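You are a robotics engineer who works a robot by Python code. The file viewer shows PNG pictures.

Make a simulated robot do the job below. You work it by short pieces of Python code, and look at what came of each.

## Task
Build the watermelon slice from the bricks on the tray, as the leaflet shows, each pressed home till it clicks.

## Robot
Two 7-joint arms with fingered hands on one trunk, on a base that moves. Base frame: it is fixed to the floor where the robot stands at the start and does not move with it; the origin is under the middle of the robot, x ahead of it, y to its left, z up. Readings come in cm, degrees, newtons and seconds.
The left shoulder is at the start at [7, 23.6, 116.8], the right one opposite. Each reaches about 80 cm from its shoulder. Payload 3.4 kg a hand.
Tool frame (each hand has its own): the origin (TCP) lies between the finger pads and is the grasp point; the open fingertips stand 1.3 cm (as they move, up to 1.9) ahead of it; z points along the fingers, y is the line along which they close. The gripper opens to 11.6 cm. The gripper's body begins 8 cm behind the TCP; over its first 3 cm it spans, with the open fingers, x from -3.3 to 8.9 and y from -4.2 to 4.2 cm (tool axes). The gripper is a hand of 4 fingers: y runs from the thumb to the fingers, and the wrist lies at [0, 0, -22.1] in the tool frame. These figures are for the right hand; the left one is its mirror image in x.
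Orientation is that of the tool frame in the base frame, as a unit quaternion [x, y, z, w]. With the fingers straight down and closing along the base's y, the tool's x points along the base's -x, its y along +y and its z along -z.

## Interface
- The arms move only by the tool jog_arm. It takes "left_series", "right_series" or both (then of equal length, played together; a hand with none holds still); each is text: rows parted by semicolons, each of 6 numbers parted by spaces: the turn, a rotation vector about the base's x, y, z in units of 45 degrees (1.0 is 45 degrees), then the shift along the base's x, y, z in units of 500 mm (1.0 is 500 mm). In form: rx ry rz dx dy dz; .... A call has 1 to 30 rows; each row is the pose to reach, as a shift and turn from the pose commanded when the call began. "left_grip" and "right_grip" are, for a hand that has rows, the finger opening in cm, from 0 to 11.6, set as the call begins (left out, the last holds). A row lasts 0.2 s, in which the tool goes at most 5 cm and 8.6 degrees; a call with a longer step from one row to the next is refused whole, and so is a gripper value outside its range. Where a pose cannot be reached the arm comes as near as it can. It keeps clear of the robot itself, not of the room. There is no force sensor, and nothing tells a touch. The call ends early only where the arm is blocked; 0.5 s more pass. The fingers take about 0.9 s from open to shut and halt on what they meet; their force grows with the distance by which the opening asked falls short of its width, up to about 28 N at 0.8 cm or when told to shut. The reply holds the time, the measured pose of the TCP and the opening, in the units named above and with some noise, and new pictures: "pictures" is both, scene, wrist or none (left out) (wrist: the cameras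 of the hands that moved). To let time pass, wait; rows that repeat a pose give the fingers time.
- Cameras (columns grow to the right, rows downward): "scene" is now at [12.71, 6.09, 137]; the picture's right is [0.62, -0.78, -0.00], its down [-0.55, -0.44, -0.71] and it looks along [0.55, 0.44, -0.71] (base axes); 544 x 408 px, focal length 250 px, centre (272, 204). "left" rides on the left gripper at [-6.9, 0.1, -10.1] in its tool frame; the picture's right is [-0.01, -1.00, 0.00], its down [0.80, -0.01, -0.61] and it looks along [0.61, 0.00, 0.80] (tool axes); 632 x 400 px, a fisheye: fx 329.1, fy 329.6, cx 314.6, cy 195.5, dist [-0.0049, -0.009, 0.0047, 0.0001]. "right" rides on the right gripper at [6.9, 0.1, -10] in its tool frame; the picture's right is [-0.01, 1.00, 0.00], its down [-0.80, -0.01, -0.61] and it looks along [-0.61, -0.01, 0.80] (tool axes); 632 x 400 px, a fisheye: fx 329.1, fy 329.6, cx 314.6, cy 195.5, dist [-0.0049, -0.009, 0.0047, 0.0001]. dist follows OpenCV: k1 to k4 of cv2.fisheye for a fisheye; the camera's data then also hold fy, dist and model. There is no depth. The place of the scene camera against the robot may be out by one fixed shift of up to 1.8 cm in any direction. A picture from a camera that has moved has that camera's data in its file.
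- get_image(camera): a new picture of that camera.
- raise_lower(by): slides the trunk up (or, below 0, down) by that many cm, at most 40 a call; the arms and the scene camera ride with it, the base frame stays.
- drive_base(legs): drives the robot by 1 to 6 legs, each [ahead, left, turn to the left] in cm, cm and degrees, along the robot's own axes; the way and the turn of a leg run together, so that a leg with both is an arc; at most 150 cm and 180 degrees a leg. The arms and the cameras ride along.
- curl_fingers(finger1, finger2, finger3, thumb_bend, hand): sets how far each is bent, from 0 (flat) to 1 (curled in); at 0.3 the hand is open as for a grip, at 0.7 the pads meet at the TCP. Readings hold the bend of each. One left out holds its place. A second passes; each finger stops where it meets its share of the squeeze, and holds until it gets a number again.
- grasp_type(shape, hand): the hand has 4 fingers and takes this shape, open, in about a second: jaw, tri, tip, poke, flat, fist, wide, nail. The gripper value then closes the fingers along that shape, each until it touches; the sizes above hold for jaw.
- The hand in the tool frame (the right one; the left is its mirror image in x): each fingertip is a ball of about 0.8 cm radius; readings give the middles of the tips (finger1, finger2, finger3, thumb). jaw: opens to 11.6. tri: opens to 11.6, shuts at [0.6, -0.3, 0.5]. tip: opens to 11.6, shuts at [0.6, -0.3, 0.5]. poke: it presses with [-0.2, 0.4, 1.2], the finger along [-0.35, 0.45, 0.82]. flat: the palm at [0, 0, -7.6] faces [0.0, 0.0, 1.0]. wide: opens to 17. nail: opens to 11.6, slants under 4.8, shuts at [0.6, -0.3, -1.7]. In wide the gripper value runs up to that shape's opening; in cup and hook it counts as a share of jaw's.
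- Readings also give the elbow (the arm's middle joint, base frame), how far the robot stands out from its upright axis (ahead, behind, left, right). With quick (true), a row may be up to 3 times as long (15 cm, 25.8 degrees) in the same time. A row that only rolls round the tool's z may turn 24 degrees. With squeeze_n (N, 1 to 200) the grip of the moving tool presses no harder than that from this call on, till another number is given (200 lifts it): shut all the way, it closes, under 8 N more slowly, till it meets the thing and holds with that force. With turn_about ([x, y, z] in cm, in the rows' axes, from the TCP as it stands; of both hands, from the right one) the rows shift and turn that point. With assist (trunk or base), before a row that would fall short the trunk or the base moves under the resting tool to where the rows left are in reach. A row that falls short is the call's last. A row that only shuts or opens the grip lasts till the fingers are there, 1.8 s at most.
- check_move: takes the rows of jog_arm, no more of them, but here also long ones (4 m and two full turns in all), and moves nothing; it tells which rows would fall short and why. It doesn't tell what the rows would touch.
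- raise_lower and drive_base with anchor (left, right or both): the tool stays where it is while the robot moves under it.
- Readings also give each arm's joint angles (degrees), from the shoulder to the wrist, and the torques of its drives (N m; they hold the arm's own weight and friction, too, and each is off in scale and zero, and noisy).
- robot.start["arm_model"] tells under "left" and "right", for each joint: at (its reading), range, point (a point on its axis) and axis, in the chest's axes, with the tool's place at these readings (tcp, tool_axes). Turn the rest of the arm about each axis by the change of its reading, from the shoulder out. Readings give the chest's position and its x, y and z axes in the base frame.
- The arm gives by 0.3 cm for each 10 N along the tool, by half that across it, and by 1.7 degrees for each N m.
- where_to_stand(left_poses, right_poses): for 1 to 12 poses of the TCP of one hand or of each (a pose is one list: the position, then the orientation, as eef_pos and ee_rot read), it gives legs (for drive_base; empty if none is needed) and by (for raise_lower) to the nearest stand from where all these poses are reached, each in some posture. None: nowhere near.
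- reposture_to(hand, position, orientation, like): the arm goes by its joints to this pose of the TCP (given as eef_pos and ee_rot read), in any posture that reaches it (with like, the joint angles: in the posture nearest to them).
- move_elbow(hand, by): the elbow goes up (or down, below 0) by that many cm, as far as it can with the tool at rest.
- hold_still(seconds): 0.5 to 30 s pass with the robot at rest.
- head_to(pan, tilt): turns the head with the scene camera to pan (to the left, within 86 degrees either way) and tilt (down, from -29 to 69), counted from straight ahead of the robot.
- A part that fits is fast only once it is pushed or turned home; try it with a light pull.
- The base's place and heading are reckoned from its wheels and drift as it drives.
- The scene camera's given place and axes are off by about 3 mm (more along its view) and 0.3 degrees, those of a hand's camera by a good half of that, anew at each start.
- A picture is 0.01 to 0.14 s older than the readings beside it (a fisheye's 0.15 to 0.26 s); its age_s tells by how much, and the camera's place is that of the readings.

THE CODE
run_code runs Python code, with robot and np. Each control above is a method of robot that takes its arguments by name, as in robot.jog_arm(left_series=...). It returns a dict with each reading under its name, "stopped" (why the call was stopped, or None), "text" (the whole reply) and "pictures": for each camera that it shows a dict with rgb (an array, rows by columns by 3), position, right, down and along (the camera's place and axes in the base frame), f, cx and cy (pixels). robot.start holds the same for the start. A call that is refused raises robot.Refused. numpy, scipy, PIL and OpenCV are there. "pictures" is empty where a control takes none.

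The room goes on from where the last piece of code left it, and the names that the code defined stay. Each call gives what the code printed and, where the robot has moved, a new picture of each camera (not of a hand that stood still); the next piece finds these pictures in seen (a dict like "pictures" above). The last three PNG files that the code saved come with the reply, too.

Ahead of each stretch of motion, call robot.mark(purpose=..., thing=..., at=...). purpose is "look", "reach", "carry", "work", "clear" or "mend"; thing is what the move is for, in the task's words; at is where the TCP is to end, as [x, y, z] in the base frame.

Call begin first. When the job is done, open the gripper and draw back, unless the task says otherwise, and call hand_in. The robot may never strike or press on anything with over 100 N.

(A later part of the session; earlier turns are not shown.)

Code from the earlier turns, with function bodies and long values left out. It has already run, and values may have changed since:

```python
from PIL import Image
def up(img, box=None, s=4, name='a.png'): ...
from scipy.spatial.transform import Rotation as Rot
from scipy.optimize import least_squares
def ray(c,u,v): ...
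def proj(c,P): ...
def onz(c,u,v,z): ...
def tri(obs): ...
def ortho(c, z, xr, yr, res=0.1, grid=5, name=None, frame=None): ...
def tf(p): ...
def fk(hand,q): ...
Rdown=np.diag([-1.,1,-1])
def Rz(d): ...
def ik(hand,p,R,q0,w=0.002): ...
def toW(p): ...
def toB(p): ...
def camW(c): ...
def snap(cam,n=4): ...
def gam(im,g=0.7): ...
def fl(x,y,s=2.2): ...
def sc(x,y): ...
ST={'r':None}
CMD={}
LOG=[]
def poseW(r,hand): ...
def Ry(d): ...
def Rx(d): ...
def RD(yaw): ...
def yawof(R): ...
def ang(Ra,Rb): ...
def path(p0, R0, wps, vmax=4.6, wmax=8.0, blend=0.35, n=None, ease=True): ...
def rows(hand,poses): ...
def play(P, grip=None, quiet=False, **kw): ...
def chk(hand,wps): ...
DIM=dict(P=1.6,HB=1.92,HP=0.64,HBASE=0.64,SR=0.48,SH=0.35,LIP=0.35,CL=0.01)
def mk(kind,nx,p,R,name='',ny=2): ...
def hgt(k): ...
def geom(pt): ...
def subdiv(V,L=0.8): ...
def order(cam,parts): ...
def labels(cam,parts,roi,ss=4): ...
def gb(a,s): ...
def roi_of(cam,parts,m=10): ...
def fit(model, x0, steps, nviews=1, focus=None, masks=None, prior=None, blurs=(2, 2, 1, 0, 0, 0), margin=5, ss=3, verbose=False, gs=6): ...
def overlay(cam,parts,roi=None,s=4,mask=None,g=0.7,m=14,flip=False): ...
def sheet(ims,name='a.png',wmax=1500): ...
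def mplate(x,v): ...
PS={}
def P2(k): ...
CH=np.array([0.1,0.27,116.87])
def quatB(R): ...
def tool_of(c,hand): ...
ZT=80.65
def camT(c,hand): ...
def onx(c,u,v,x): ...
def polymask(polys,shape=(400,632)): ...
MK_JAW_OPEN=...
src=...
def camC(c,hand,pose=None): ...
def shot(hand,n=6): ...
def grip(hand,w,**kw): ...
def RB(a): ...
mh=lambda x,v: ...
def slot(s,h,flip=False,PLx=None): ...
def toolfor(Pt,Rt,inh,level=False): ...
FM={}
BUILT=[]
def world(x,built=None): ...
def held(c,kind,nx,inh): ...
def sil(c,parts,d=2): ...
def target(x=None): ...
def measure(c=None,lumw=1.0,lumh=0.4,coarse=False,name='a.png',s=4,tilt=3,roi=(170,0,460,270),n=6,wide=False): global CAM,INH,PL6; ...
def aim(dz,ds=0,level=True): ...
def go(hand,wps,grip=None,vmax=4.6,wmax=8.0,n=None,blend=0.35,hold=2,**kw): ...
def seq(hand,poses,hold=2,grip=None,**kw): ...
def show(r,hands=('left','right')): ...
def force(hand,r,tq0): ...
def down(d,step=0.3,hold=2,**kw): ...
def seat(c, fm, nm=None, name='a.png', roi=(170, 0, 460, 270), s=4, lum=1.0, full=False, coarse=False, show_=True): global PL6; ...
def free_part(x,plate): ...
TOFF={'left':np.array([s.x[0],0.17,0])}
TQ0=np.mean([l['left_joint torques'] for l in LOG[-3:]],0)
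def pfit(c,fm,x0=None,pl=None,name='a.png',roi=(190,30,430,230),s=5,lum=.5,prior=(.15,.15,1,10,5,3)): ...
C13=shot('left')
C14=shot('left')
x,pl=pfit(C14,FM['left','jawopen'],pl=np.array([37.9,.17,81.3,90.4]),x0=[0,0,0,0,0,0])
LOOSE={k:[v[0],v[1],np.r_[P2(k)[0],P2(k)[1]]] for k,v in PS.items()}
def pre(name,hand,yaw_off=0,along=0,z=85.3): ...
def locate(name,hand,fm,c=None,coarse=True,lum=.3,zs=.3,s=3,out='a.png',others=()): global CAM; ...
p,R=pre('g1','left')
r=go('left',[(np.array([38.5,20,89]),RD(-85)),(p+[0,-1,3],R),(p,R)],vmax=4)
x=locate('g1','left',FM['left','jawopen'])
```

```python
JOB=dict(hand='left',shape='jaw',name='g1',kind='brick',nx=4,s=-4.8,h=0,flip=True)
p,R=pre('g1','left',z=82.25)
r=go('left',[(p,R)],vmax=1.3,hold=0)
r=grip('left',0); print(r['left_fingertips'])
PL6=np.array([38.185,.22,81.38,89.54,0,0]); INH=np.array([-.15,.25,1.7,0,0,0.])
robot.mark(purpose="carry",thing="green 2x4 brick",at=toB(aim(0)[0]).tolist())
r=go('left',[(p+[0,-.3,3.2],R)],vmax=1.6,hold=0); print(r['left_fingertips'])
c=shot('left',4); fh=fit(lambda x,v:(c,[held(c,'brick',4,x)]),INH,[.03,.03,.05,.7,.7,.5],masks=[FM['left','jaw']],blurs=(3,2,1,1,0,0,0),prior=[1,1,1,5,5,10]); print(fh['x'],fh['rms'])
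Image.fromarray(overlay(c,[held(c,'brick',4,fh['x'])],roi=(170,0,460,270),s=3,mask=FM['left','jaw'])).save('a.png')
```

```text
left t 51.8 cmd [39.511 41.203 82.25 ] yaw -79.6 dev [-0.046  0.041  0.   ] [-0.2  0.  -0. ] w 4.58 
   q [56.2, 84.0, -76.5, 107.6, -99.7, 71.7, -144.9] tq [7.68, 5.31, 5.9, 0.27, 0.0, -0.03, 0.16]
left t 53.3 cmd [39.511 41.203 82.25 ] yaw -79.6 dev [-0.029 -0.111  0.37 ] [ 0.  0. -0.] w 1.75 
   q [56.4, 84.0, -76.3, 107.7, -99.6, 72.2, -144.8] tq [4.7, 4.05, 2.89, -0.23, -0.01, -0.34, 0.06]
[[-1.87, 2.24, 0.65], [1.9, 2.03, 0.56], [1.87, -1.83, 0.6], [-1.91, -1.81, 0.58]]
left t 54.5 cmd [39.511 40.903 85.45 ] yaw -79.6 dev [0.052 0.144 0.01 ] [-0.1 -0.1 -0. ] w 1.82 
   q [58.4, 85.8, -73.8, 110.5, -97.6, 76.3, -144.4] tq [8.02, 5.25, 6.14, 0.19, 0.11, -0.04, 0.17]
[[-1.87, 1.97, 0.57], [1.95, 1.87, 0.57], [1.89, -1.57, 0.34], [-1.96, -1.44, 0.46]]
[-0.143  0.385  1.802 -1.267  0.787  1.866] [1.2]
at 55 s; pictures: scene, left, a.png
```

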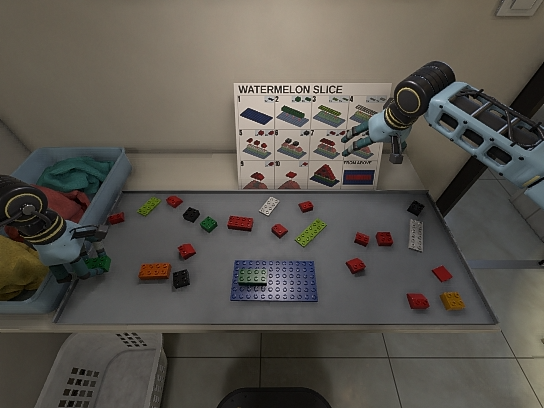

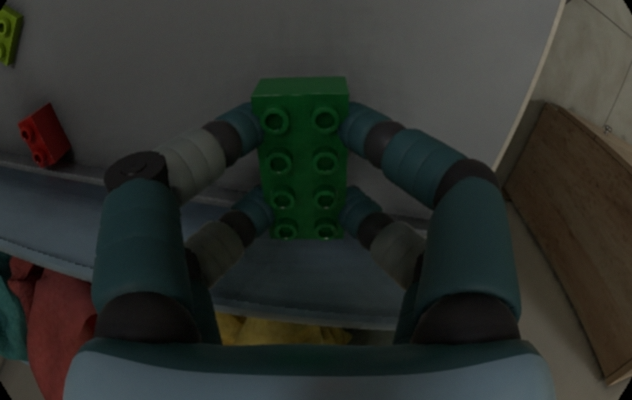

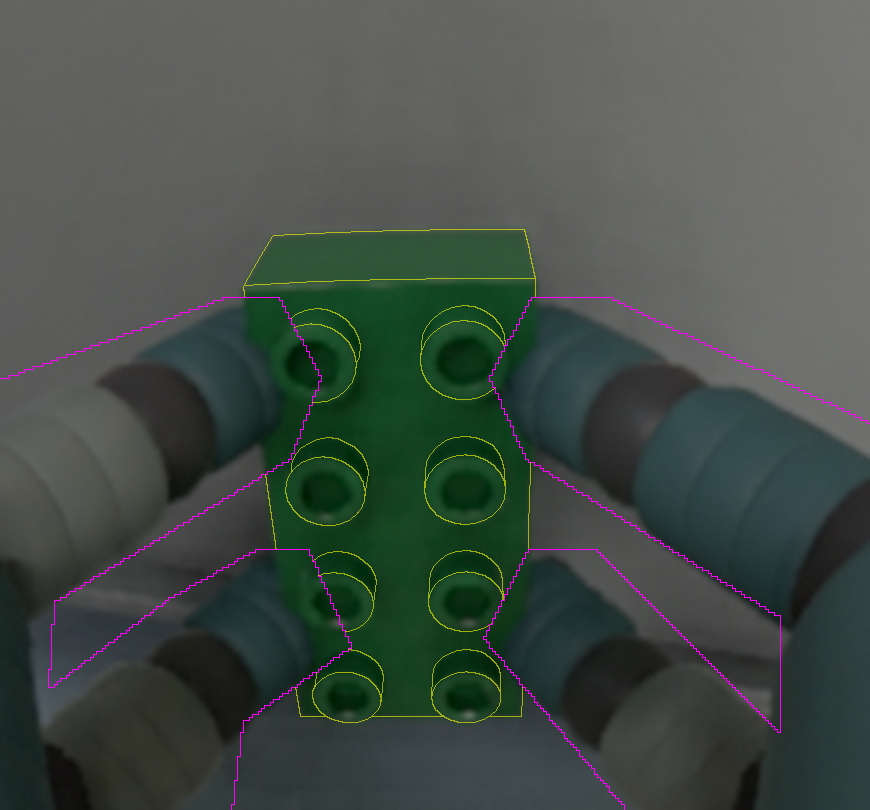

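```python
INH=fh['x'].copy()
p,R=aim(0.85,level=False); p0,R0=CMD['left']
r=go('left',[(p0+[0,-3,2.2],R0),(p+[0,5,4.3],R),(p+[0,0,2.5],R),(p,R)],vmax=3.8,hold=3)
e,a=measure(coarse=True)
```

```text
left t 58.7 cmd [37.729 -4.396 84.021] yaw -92.3 dev [ 0.085 -0.032  0.129] [-0.1  0.   0.2] w 1.82 
   q [67.0, 11.0, -86.7, 98.1, -113.9, 90.8, -96.1] tq [12.37, -1.73, 5.9, 1.77, 0.06, -0.1, 0.14]
plate [38.194  0.213 81.406 88.991 -0.013 -0.002] [7.8] | in hand [-0.178  0.413  1.774 -0.848  0.451  1.846] [1.7] sd [0.01  0.008 0.012]
  ERR along -0.028 across -0.063 height 0.853 | roll -0.41 pitch 0.33 yaw 0.53
at 59 s; pictures: scene, left, a.png
```

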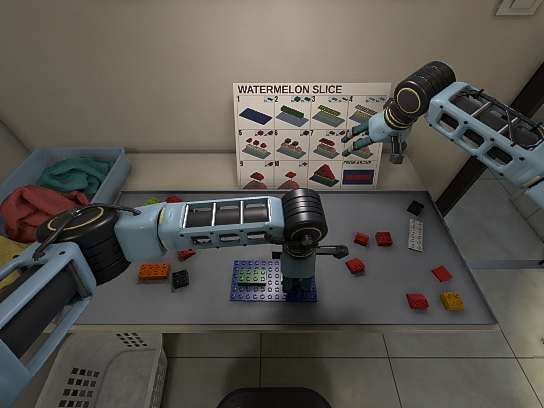

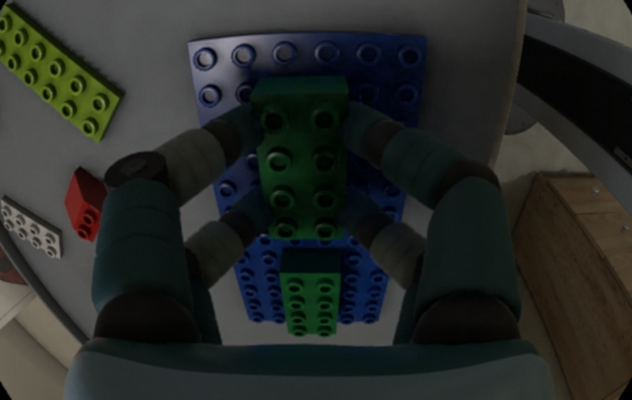

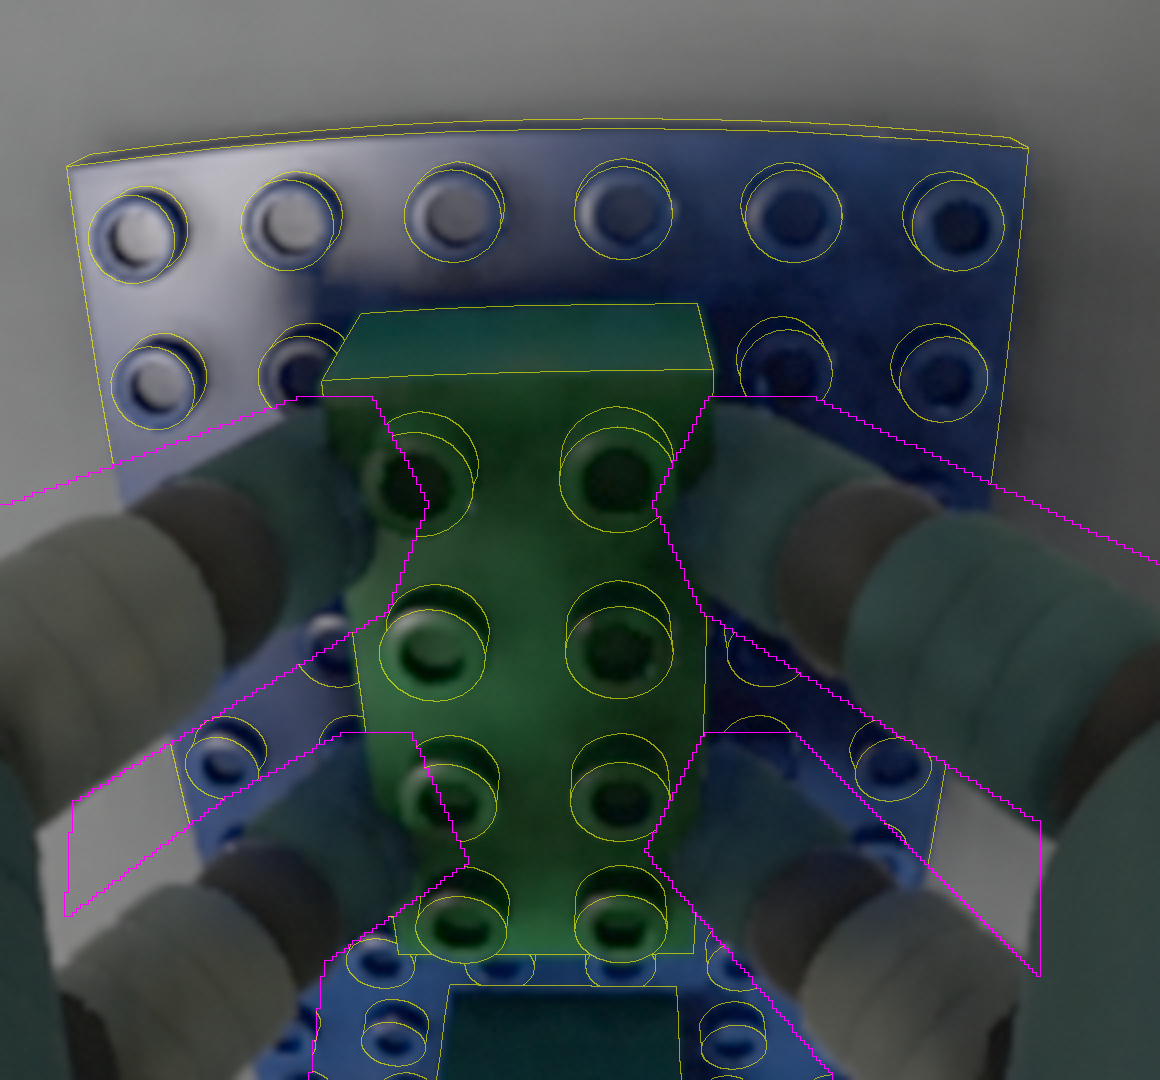

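```python
TQ0=np.array(LOG[-1]['left_joint torques'])
robot.mark(purpose="work",thing="green 2x4 brick",at=toB(aim(0)[0]).tolist())
r=seq('left',[aim(z,level=False) for z in (.7,.6,.4,.15,-.15,-.45)]); print(force('left',r,TQ0),r['left_fingertips'])
PL6[2]-=.4
e,a=measure()
```

```text
left t 60.3 cmd [37.68  -4.373 82.723] yaw -92.9 dev [ 0.079 -0.028  0.367] [ 0.1  0.2 -0.1] w 1.86 
   q [66.5, 10.5, -87.6, 96.5, -114.0, 90.0, -97.6] tq [8.9, -0.94, 2.63, -0.22, -0.34, -0.39, 0.08]
(array([-2.047,  2.499, 13.398]), np.float64(11.104960586082601)) [[-1.87, 1.97, 0.57], [1.95, 1.87, 0.57], [1.89, -1.57, 0.34], [-1.96, -1.44, 0.46]]
plate [38.161  0.168 80.873 89.363 -0.038  0.001] [7.4] | in hand [-0.166  0.415  1.595 -0.974  0.83   2.03 ] [1.6] sd [0.013 0.01  0.015]
  ERR along 0.057 across -0.001 height 0.259 | roll 0.12 pitch -0.41 yaw -0.19
at 60 s; pictures: scene, left, a.png
```

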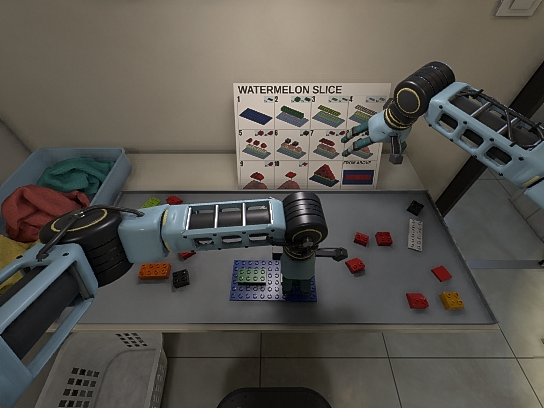

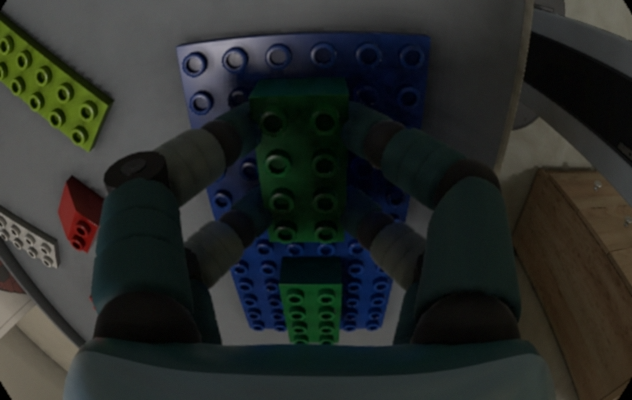

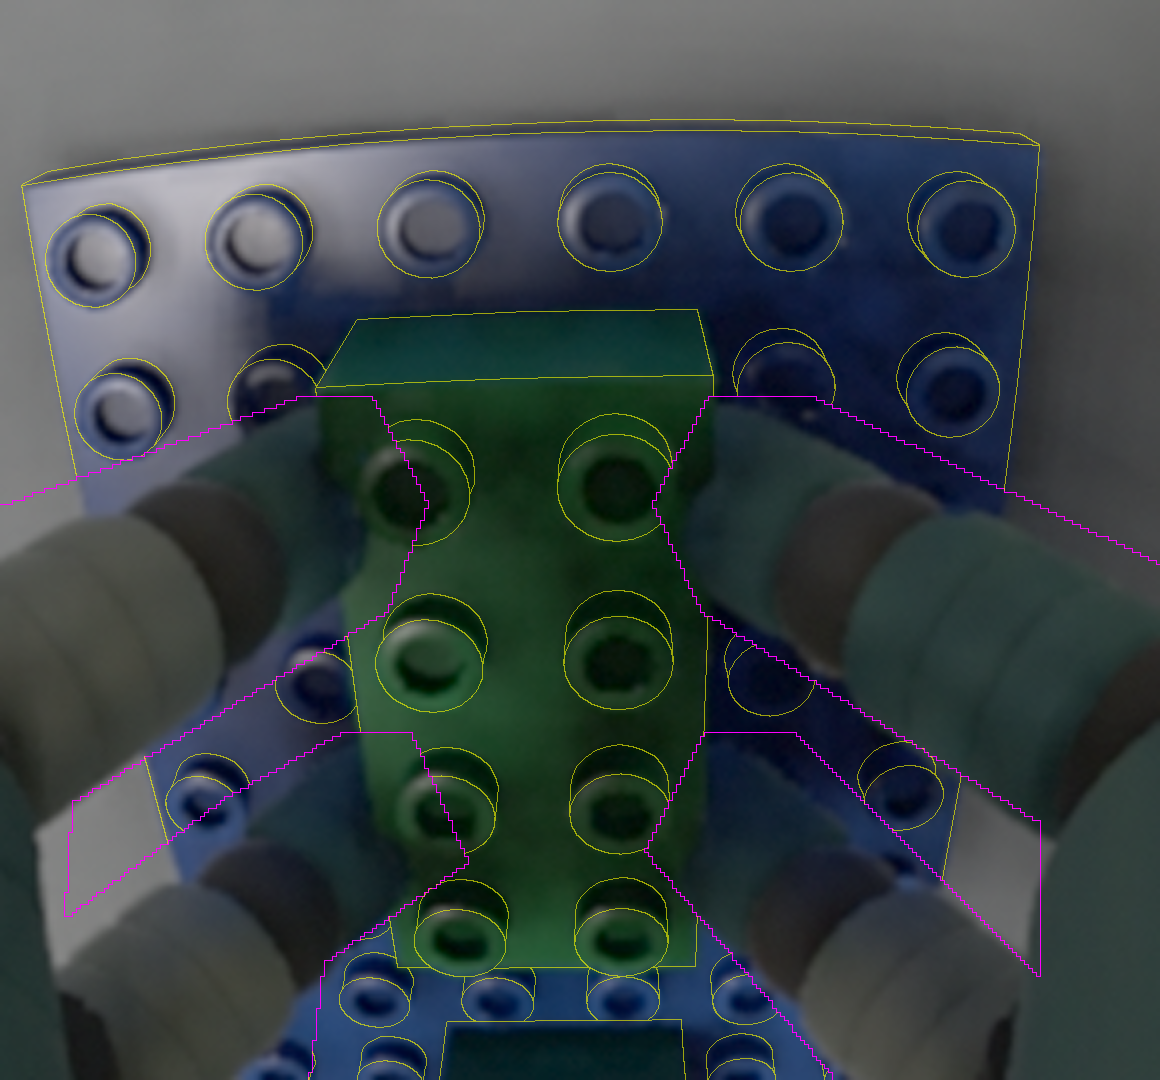

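```python
def toppose(z,ds=0,yaw=None):
    hand=JOB['hand']; Pt,Rt=target(); yw=yawof(Rt@Rdown)
    while yw-yawof(CMD[hand][1])>90: yw-=180
    while yw-yawof(CMD[hand][1])<-90: yw+=180
    R=RD(yw); p=Pt+world(PL6)[0]['R'][:,0]*ds-R@TOFF[hand]; p[2]=z; return p,R
def release(zup,w=4.4,unload=0.65):
    hand=JOB['hand']; p,R=CMD[hand]
    return seq(hand,[(p+[0,0,unload*.7],R),(p+[0,0,unload],R),(p+[0,0,unload],R)]+path(p+[0,0,unload],R,[toppose(zup)],vmax=1.5),hold=0,grip=w,quiet=True)
ZP=81.38
r=release(85.8)
r=seq('left',[toppose(z) for z in (85.8,85.75,85.6,85.3,84.9,84.5,84.1,83.8,83.6)],grip=0.6); print(force('left',r,TQ0),r['left_fingertips'])
C15=shot('left')
x,pl=pfit(C15,FM['left','jawpress'],pl=np.array([38.2,.2,80.3,89.3]))
```

```text
left t 65.1 cmd [37.939 -4.479 83.6  ] yaw -90.6 dev [0.036 0.033 1.02 ] [-0.1  0.1 -0.1] w 0.82 
   q [67.9, 9.7, -86.1, 95.5, -111.6, 92.0, -96.0] tq [3.15, 0.55, -2.83, -1.3, -0.11, -0.74, 0.14]
(array([-0.568,  2.672, 30.141]), np.float64(28.49193545004859)) [[-1.79, 1.09, 0.43], [1.95, 1.18, 0.44], [1.84, -1.1, 0.39], [-1.9, -1.04, 0.44]]
plate [38.185  0.184 80.268 89.194] part: along 0.13 across 0.02 gap 0.02 roll 0.0 pitch -2.4 yaw -0.1 sd [0.046 0.847 0.577] [1.8]
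at 65 s; pictures: scene, left, a.png
```

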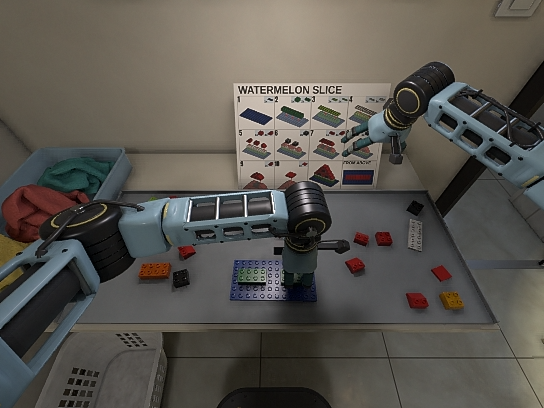

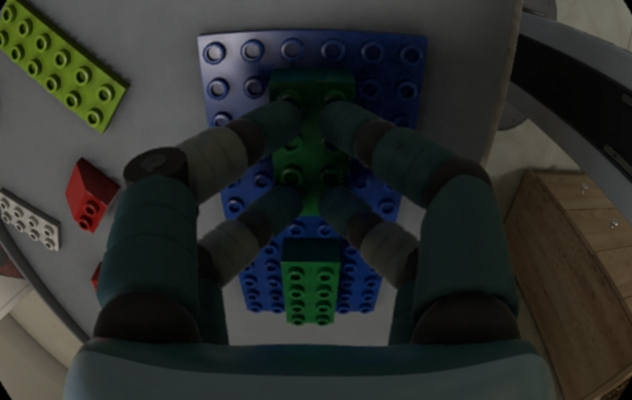

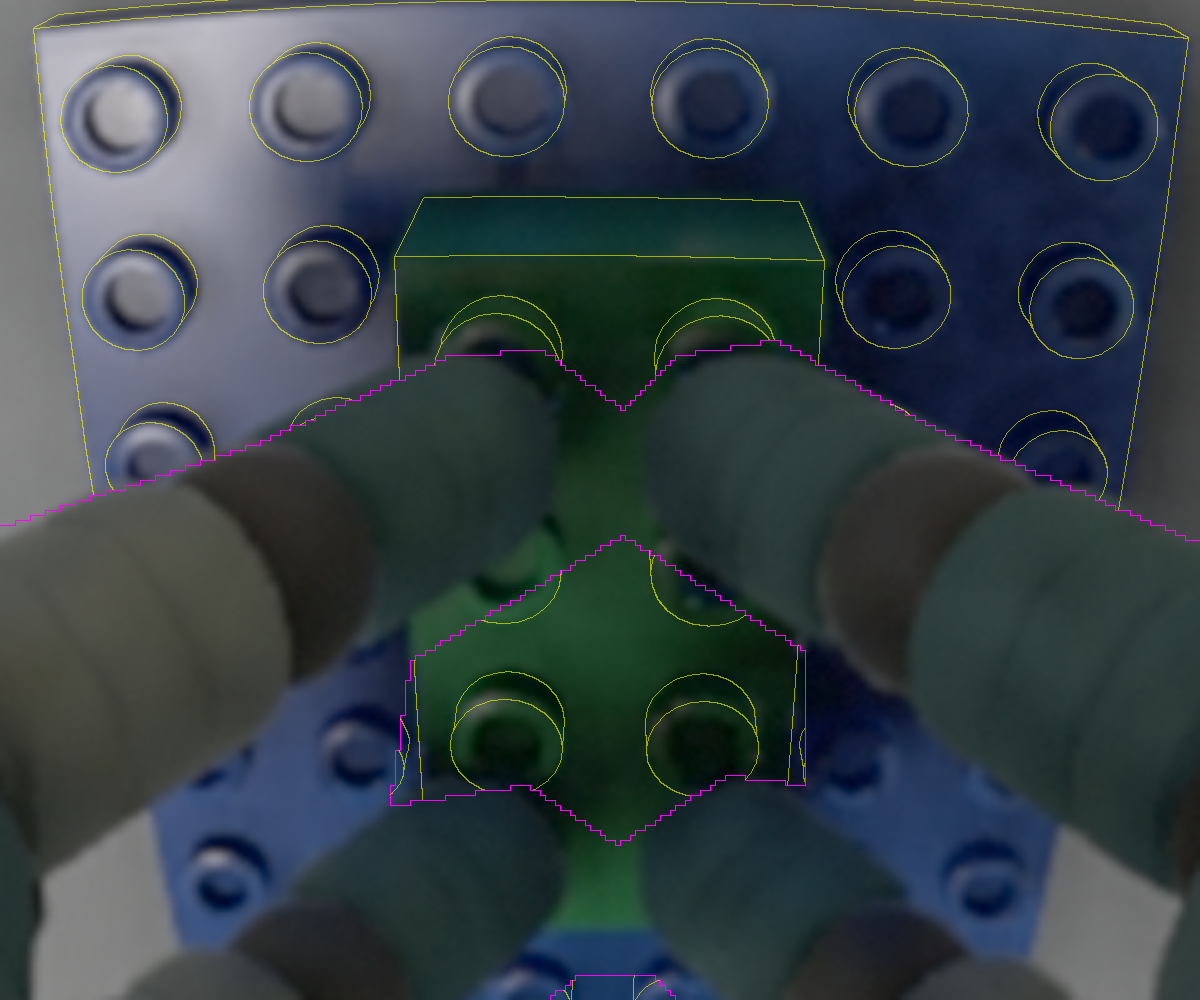

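```python
PL6=np.array([38.185,.2,ZP,89.25,0,0])
p,R=CMD['left']
robot.mark(purpose="clear",thing="green 2x4 brick",at=toB(np.r_[p[:2],88]).tolist())
r=seq('left',[(p+[0,0,.8],R),(p+[0,0,1.8],R)],hold=0,quiet=True)
r=go('left',[(p+[0.3,1.5,4.6],R)],grip=6,vmax=1.6)
C16=shot('left')
x,pl=pfit(C16,FM['left','jawopen'],x0=[0,0,0,0,0,0],roi=(190,0,430,270),s=4); x=seat(C16,FM['left','jawopen'],name=None)
```

```text
left t 67.5 cmd [38.239 -2.979 88.2  ] yaw -90.6 dev [0.06  0.159 0.   ] [ 0.   0.2 -0.1] w 5.94 
   q [70.1, 12.9, -82.3, 100.5, -108.6, 96.4, -95.5] tq [12.48, -2.25, 5.94, 0.95, 0.11, -0.05, 0.12]
plate [38.454  0.495 81.356 88.083] part: along -0.04 across -0.06 gap 0.10 roll -0.4 pitch 0.1 yaw 0.5 sd [0.027 0.387 0.307] [3.0]
seat: plate [38.445  0.427 81.422 88.052] gap 0.105 +- 0.020 [] [8.7]
at 68 s; pictures: scene, left, a.png
```

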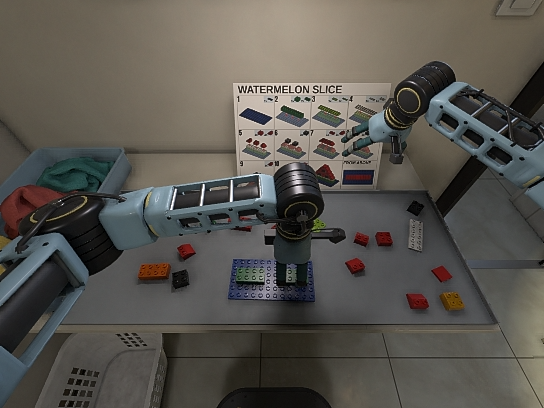

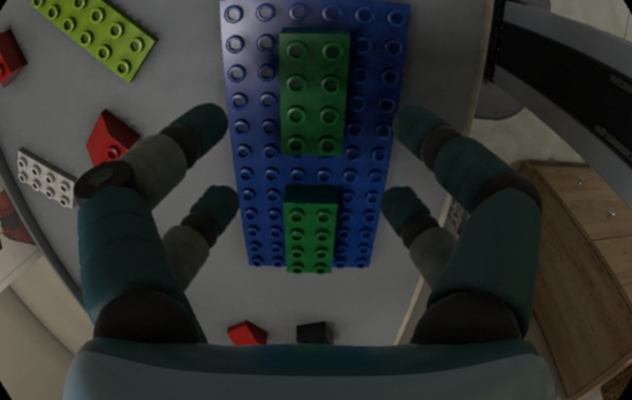

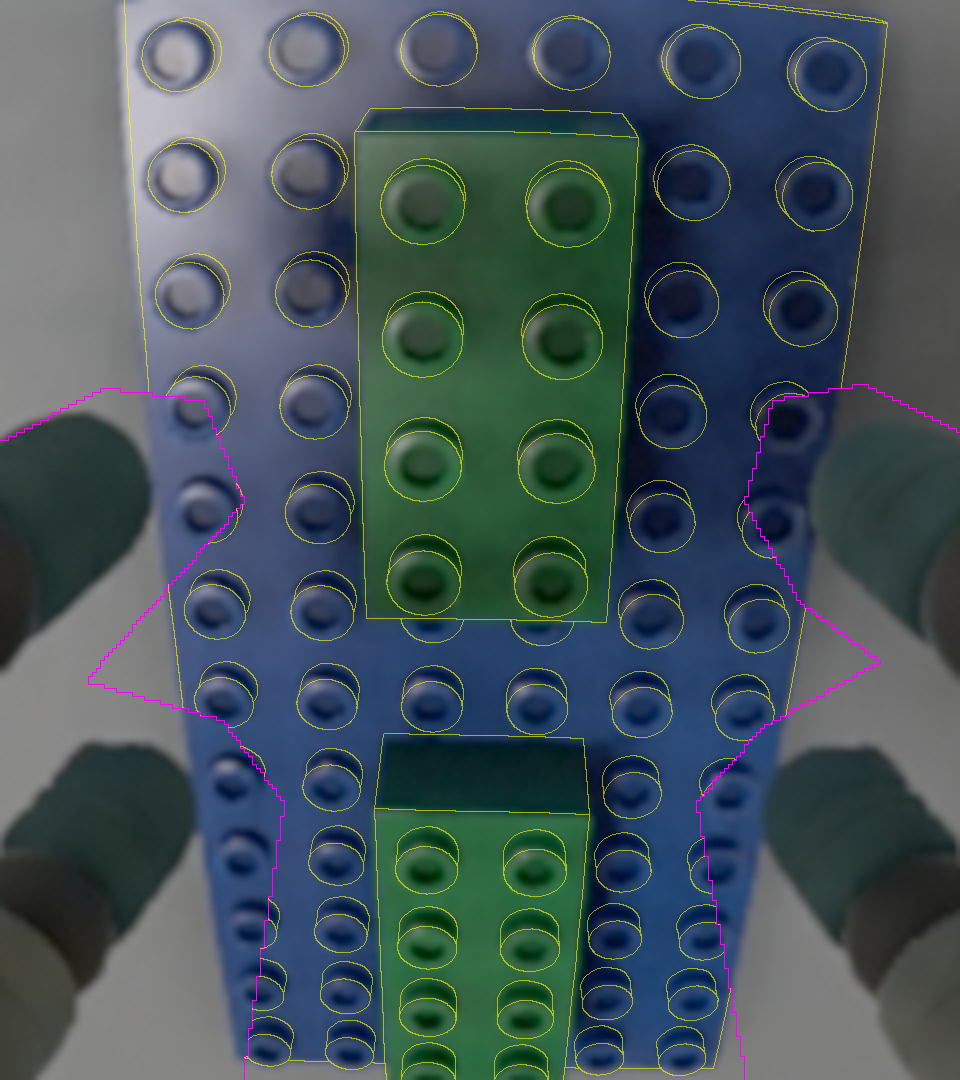

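```python
BUILT.append(('g1','brick',4,-4.8,0,True))
def gaps(c,fm,names,pl=None,tilt=1.0,lum=1.0,name='a.png',roi=(190,0,430,290),s=4,pitch=False,blurs=(2,1,1,0,0,0,0)):
    idx=[1+[b[0] for b in BUILT].index(n) for n in names]; k=len(idx)
    def parts(x):
        P=world(x[:6]); Rw=P[0]['R']
        for j,i in enumerate(idx):
            P[i]['p']=P[i]['p']+Rw[:,2]*x[6+j]
            if pitch: P[i]['R']=Rw@Rot.from_rotvec(np.radians([x[6+k+2*j],x[7+k+2*j],0])).as_matrix()@Rw.T@P[i]['R']
        return P
    n=k*(3 if pitch else 1)
    f=fit(lambda x,v:(c,parts(x)),np.r_[(PL6 if pl is None else pl)[:4],0,0,np.zeros(n)],[.03,.03,.05,.3,.4,.4]+[.05]*k+[.7]*(n-k),masks=[fm],blurs=blurs,prior=[1,1,1,3,tilt,tilt]+[1]*k+[5]*(n-k),lum=lum)
    print('plate',f['x'][:6],'gaps',dict(zip(names,f['x'][6:6+k].round(3).tolist())),'+-',f['sd'][6:6+k],'roll,pitch',f['x'][6+k:].round(1),f['rms'])
    if name: Image.fromarray(overlay(c,parts(f['x']),roi=roi,s=s,mask=fm,g=.6)).save(name)
    return f['x']
pl=np.array([38.445,.43,81.42,88.05])
x=gaps(C16,FM['left','jawopen'],['g1','g2'],pl,name=None,lum=.4)
x=gaps(C16,FM['left','jawopen'],['g1','g2'],pl,pitch=True,name=None)
x=gaps(C16,FM['left','jawopen'],['g1','g2'],pl)
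print(C16['rs'][0].keys(), LOG[-1]['left_fingertips'])
```

```text
plate [38.484  0.454 81.41  88.38  -0.143 -0.306] gaps {'g1': 0.033, 'g2': 0.025} +- [0.015 0.01 ] roll,pitch [] [3.9]
plate [38.486  0.474 81.371 88.503 -0.003 -0.219] gaps {'g1': 0.036, 'g2': 0.031} +- [0.019 0.011] roll,pitch [-0.4 -0.2  0.3  0. ] [8.1]
plate [38.49   0.46  81.396 88.455 -0.081 -0.314] gaps {'g1': 0.019, 'g2': 0.026} +- [0.015 0.009] roll,pitch [] [8.0]
dict_keys(['stopped', 'text', 'taken']) [[-1.9, 3.78, 0.5], [1.91, 3.8, 0.53], [1.93, -3.76, 0.47], [-1.84, -3.8, 0.37]]
at 68 s; pictures: a.png
```

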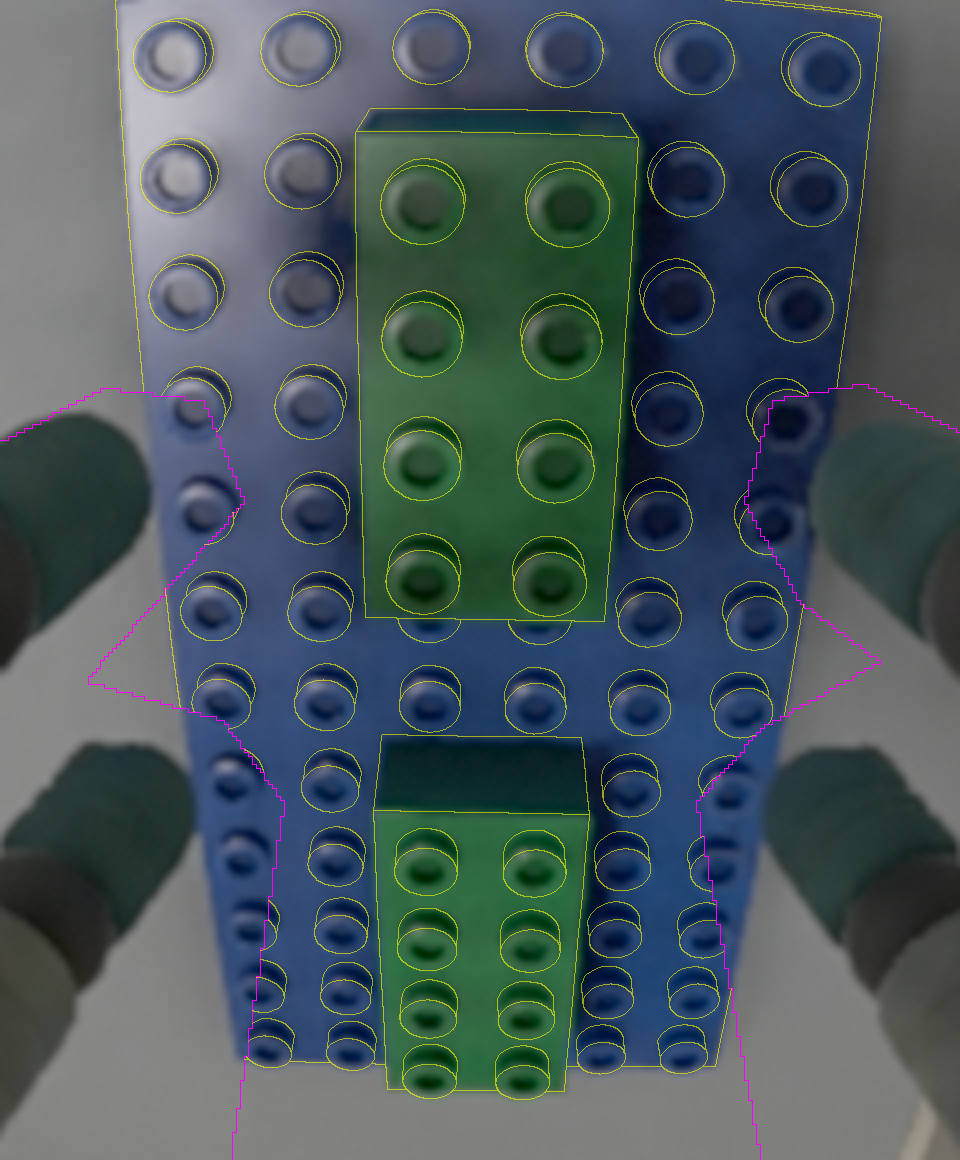

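```python
src=src.replace("    for extra in blurs:\n","    blurs=list(blurs); nb=len(blurs)\n    for ib,extra in enumerate(blurs):\n")
src=src.replace("        if verbose:","        if ib==len(blurs)-1 and ib<nb+8 and np.max(np.abs(dx)/steps)>0.15: blurs.append(extra)\n        if verbose:")
open('fitlib.py','w').write(src); D0=dict(DIM); exec(src); DIM.update(D0)
PL6=np.array([38.49,.46,81.39,88.45,0,0])
LOOSE['g22'][2][2]=51.7-180
p,R=pre('g22','left',z=87.5)
robot.mark(purpose="reach",thing="green 2x2 brick",at=toB(np.r_[p[:2],82.3]).tolist())
r=go('left',[(p,R)],hold=0)
r=robot.grasp_type(shape='tri',hand='left'); print(r['left_fingertips'],r['left_bend'],r['left_gripper_width'])
r=go('left',[(p-[0,0,2],R)],grip=4.6,n=5); print(r['left_fingertips'],r['left_bend'],r['left_gripper_width'])
c=shot('left'); up(gam(c['f32'],.6),(100,0,530,330),3.3,'b.png')
x=locate('g22','left',FM['left','jawopen'],c)
```

```text
left t 70.3 cmd [53.401 17.763 87.5  ] yaw -128.3 dev [0.008 0.124 0.08 ] [-0.1  0.1 -0.1] w 5.99 
   q [78.8, 36.6, -86.3, 82.9, -98.6, 85.8, -172.2] tq [14.52, -0.36, 6.09, -0.04, 0.07, -0.03, 0.18]
[[-1.94, 6.45, 0.5], [1.94, 6.44, 0.48], [1.92, -6.44, 0.51], [-1.77, -6.6, 0.55]] [0.31, 0.31, 0.31, 0.31] 11.37
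left t 73.0 cmd [53.401 17.763 85.5  ] yaw -128.3 dev [-0.015  0.047  0.04 ] [-0.1  0.1 -0.1] w 4.52 
   q [78.2, 35.9, -89.0, 81.6, -98.6, 82.6, -172.4] tq [14.06, 0.54, 5.98, 0.17, 0.06, -0.09, 0.13]
[[-1.94, 3.1, 0.58], [1.93, 3.09, 0.48], [1.82, -3.05, 0.42], [-1.87, -3.01, 0.52]] [0.54, 0.54, 0.54, 0.55] 4.52
locate g22 [  53.16    17.409 -127.312   80.683] moved [-0.281 -0.131  0.988] [1.8]
at 73 s; pictures: scene, left, b.png, a.png
```

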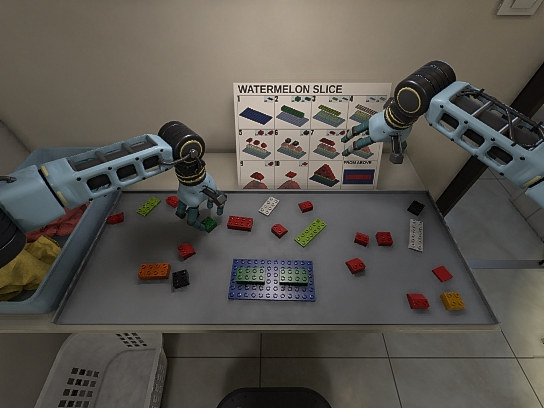

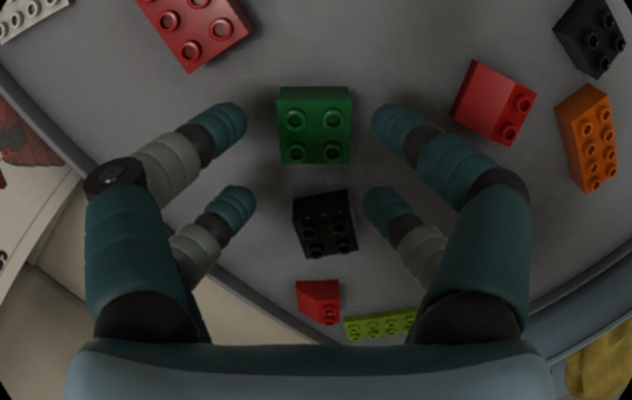

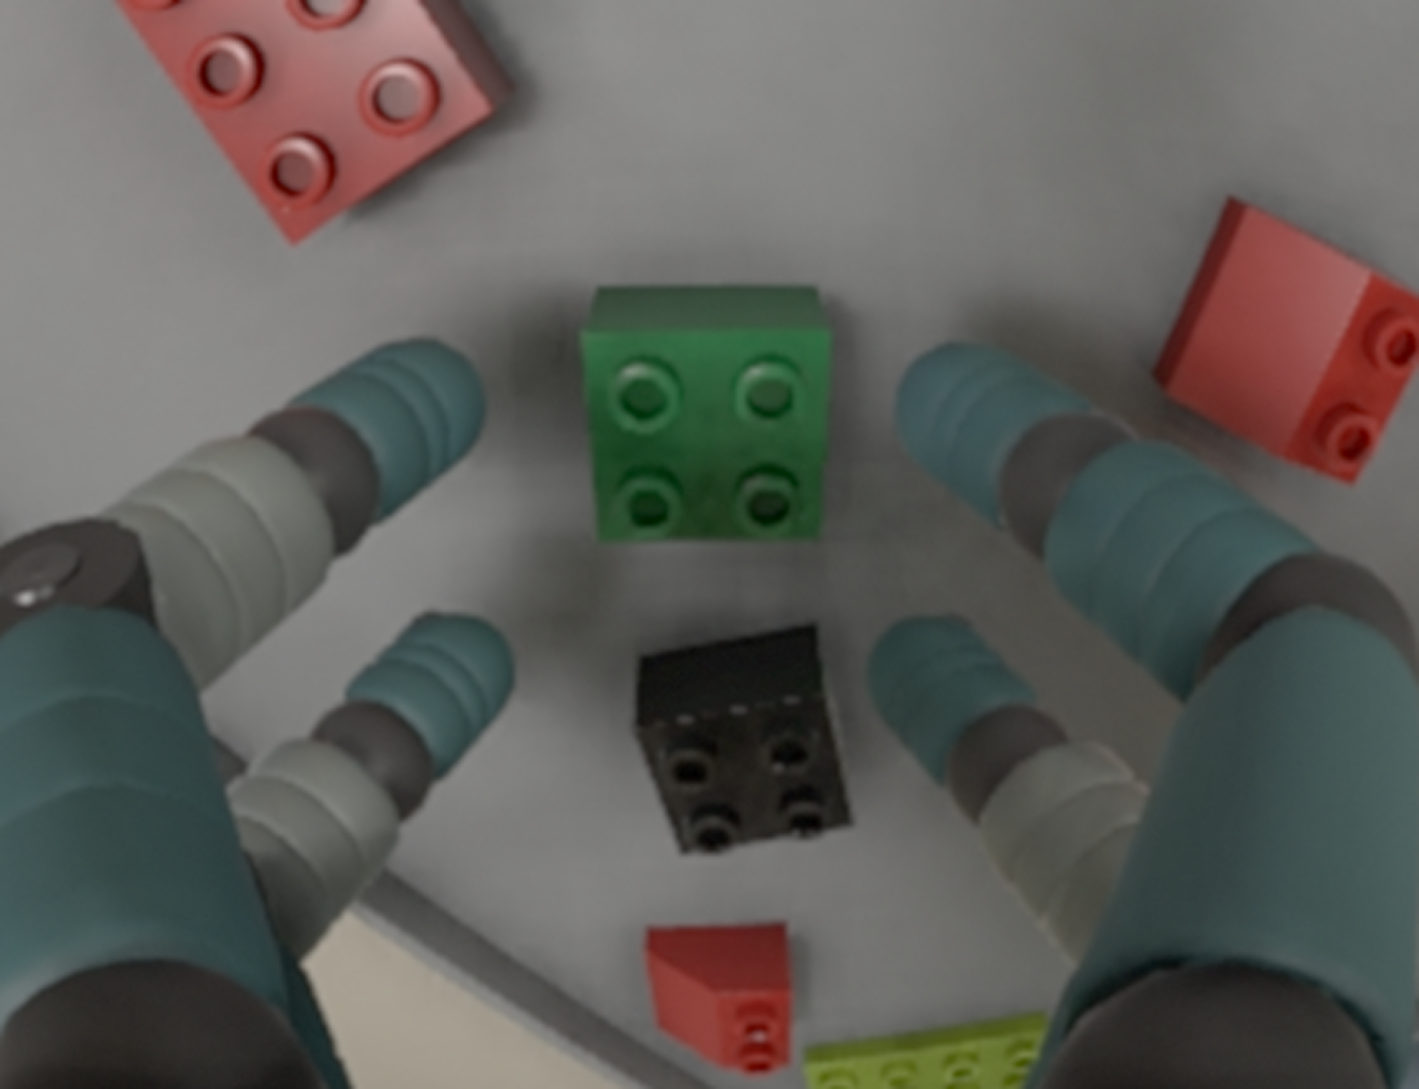

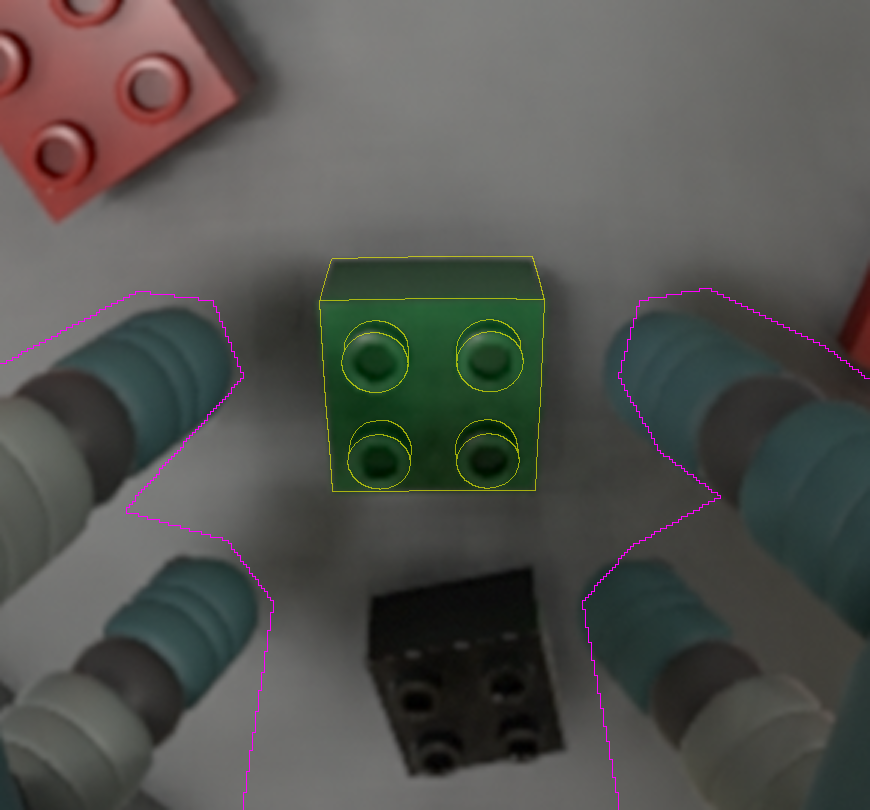

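```python
TJ={'left':np.array([-0.15,0.17,0]),'right':np.array([0,0.,0])}
def usepair(hand,pair):
    TOFF[hand]=TJ[hand]+np.array([{0:0,1:-1.9,2:1.9}[pair]*(1 if hand=='left' else -1),0,0])
usepair('left',1)
JOB=dict(hand='left',shape='pinch',name='g22',kind='brick',nx=2,s=0,h=0,flip=True)
p,R=pre('g22','left',z=82.25)
r=go('left',[(p+[0,0,2.7],R),(p,R)],vmax=1.3,blend=.2,hold=0)
def curl(hand,**kw):
    r=robot.curl_fingers(hand=hand,**kw); ST['r']=r; LOG.append({k:v for k,v in r.items() if k!='pictures'}); show(r,[hand]); print('   tips',r[hand+'_fingertips'],r[hand+'_bend']); return r
r=curl('left',finger1=.72,thumb_bend=.72)
c=shot('left'); up(gam(c['f32'],.6),(160,0,470,270),4,'a.png')
```

```text
left t 73.9 cmd [54.268 19.143 82.25 ] yaw -127.3 dev [-0.615 -0.933  3.08 ] [-0.   0.1 -0.7] w 4.58 
   q [87.1, 35.6, -101.7, 81.1, -90.3, 76.4, -172.2] tq [14.43, -0.18, 5.82, -0.96, 0.1, -0.14, 0.1]
  > left hand out of reach, approached as far as the arm can: row 2 (row 2: joint 7 at its end (1 is at the shoulder); short by 1.0 cm and 0.0 degrees)
left t 74.8 cmd [54.268 19.143 82.25 ] yaw -127.3 dev [-0.611 -0.955  3.08 ] [-0.   0.1 -0.7] w 0.0 
   q [87.1, 35.6, -101.6, 81.0, -90.3, 76.4, -172.2] tq [14.29, -0.16, 5.93, -0.69, 0.06, -0.09, 0.14]
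   tips [[-1.88, 0.94, 0.4], [1.93, 3.09, 0.48], [1.82, -3.05, 0.42], [-1.8, -0.57, 0.41]] [0.7, 0.54, 0.54, 0.72]
at 75 s; pictures: scene, left, a.png
```

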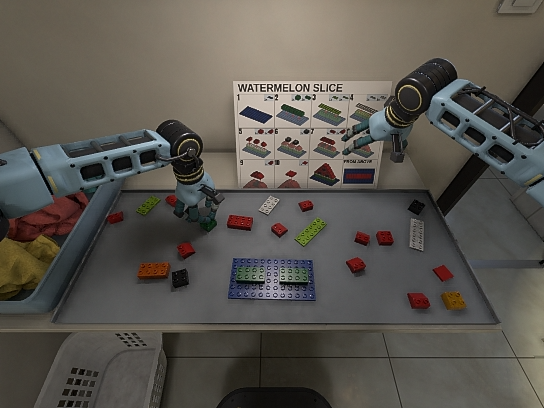

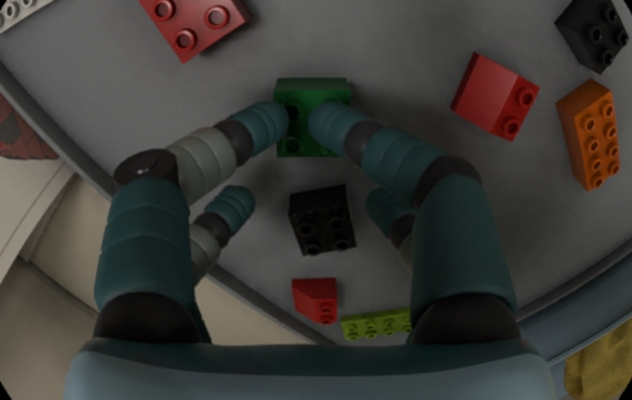

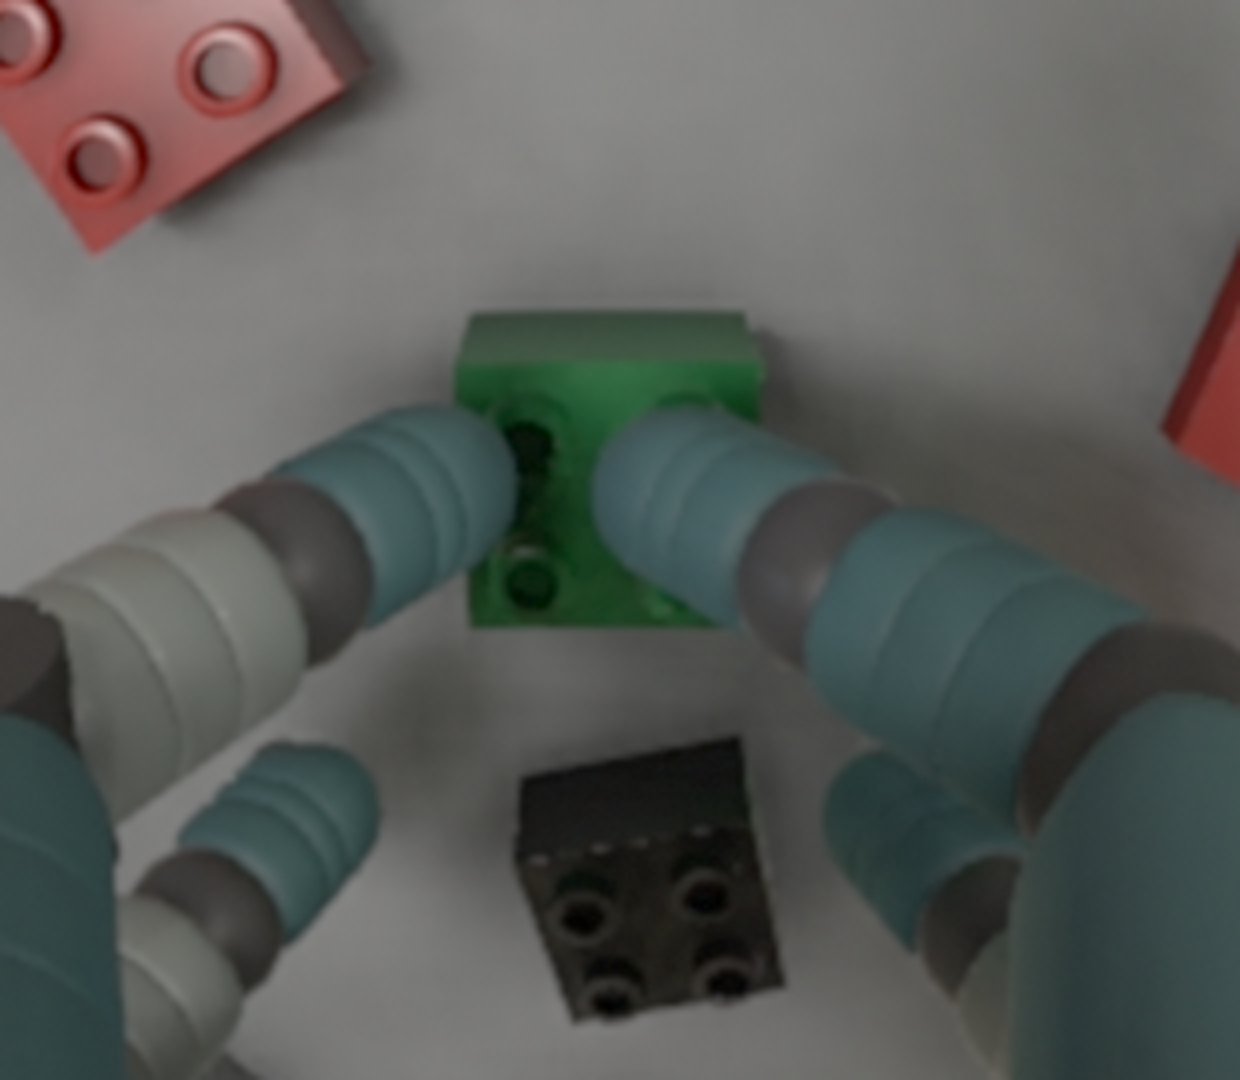

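```python
def resync(hand,r=None):
    CMD[hand]=poseW(r or ST['r'],hand)
_play=play
def play(P,grip=None,quiet=False,**kw):
    r=_play(P,grip,quiet,**kw)
    if r['stopped'] or 'out of reach' in r['text']:
        show(r,list(P))
        for h in P: resync(h,r)
        raise RuntimeError('move fell short')
    return r
ps=[poseW(l,'left') for l in LOG[-2:]]; CMD['left']=(np.mean([a for a,b in ps],0),RD(np.mean([yawof(b) for a,b in ps]))); print(CMD['left'][0],yawof(CMD['left'][1]))
p,R=pre('g22','left',z=82.25)
q=np.array(LOG[-1]['left_joint angles']); print(toW(LOG[-1]['left_elbow']),toW(LOG[-1]['chest position']))
def ikf(hand,p,R,q0,j3):
    def f(z):
        q=np.r_[z[:2],j3,z[2:]]; a,b,_,_=fk(hand,q); return np.r_[a-p,Rot.from_matrix(b@R.T).as_rotvec()*30]
    s=least_squares(f,np.r_[q0[:2],q0[3:]]); return np.r_[s.x[:2],j3,s.x[2:]]
for j3 in (-140,-125,-110,-95,-80,-60,-40):
    qq=ikf('left',p-CH,R,q,j3); print(qq.round(1),fk('left',qq)[2][3]+CH)
```

```text
[53.655 18.199 85.33 ] -127.98947799463672
[ 30.504  37.337 114.7  ] [  0.248   0.165 116.45 ]
[ 104.5   21.9 -140.    75.   -59.8   53.3 -180.7] [ 32.579  32.179 121.384]
[  96.6   28.4 -125.    75.   -74.4   61.3 -176.6] [ 31.994  34.637 118.279]
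[  87.7   32.4 -110.    75.   -86.1   69.1 -175.2] [ 31.281  36.081 115.057]
[  78.3   34.2  -95.    75.   -96.4   76.4 -175.3] [ 30.489  36.698 111.84 ]
[  68.7   33.9  -80.    75.  -106.3   83.5 -176.8] [ 29.633  36.583 108.644]
[  56.4   30.   -60.    75.  -120.5   92.7 -180.8] [ 28.384  35.242 104.404]
[  45.7   21.9  -40.    75.  -137.5  101.6 -188. ] [ 27.026  32.212 100.362]
at 75 s; pictures: none, as the robot has not moved
```

```python
p,R=pre('g22','left',yaw_off=5,z=82.25)
wps=[(p+[0,0,2.9],R),(p,R)]
t=robot.check_move(left_series=rows('left',path(*CMD['left'],wps,vmax=1.3)))['text']; print(t)
assert 'every row' in t
robot.mark(purpose="mend",thing="green 2x2 brick",at=toB(p).tolist())
r=go('left',[wps[0]],grip=4.6,n=4,hold=1)
x=locate('g22','left',FM['left','jawopen'])
```

```text
every row is in reach
left fingertips at the last pose, as now bent (base frame): [[62.7, 65.2, 81.8], [65.9, 68.2, 81.7], [59.9, 69.9, 81.7], [61.3, 65.7, 81.8]]
left t 76.0 cmd [54.112 19.233 85.15 ] yaw -122.3 dev [ 0.035  0.061 -0.12 ] [ 0.  0. -0.] w 4.55 
   q [86.8, 36.3, -101.5, 79.8, -90.3, 76.2, -168.5] tq [13.87, 0.24, 5.9, -0.94, 0.04, -0.16, 0.17]
locate g22 [  53.263   17.453 -126.921   80.667] moved [0.102 0.044 0.39 ] [2.0]
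at 76 s; pictures: scene, left, a.png
```

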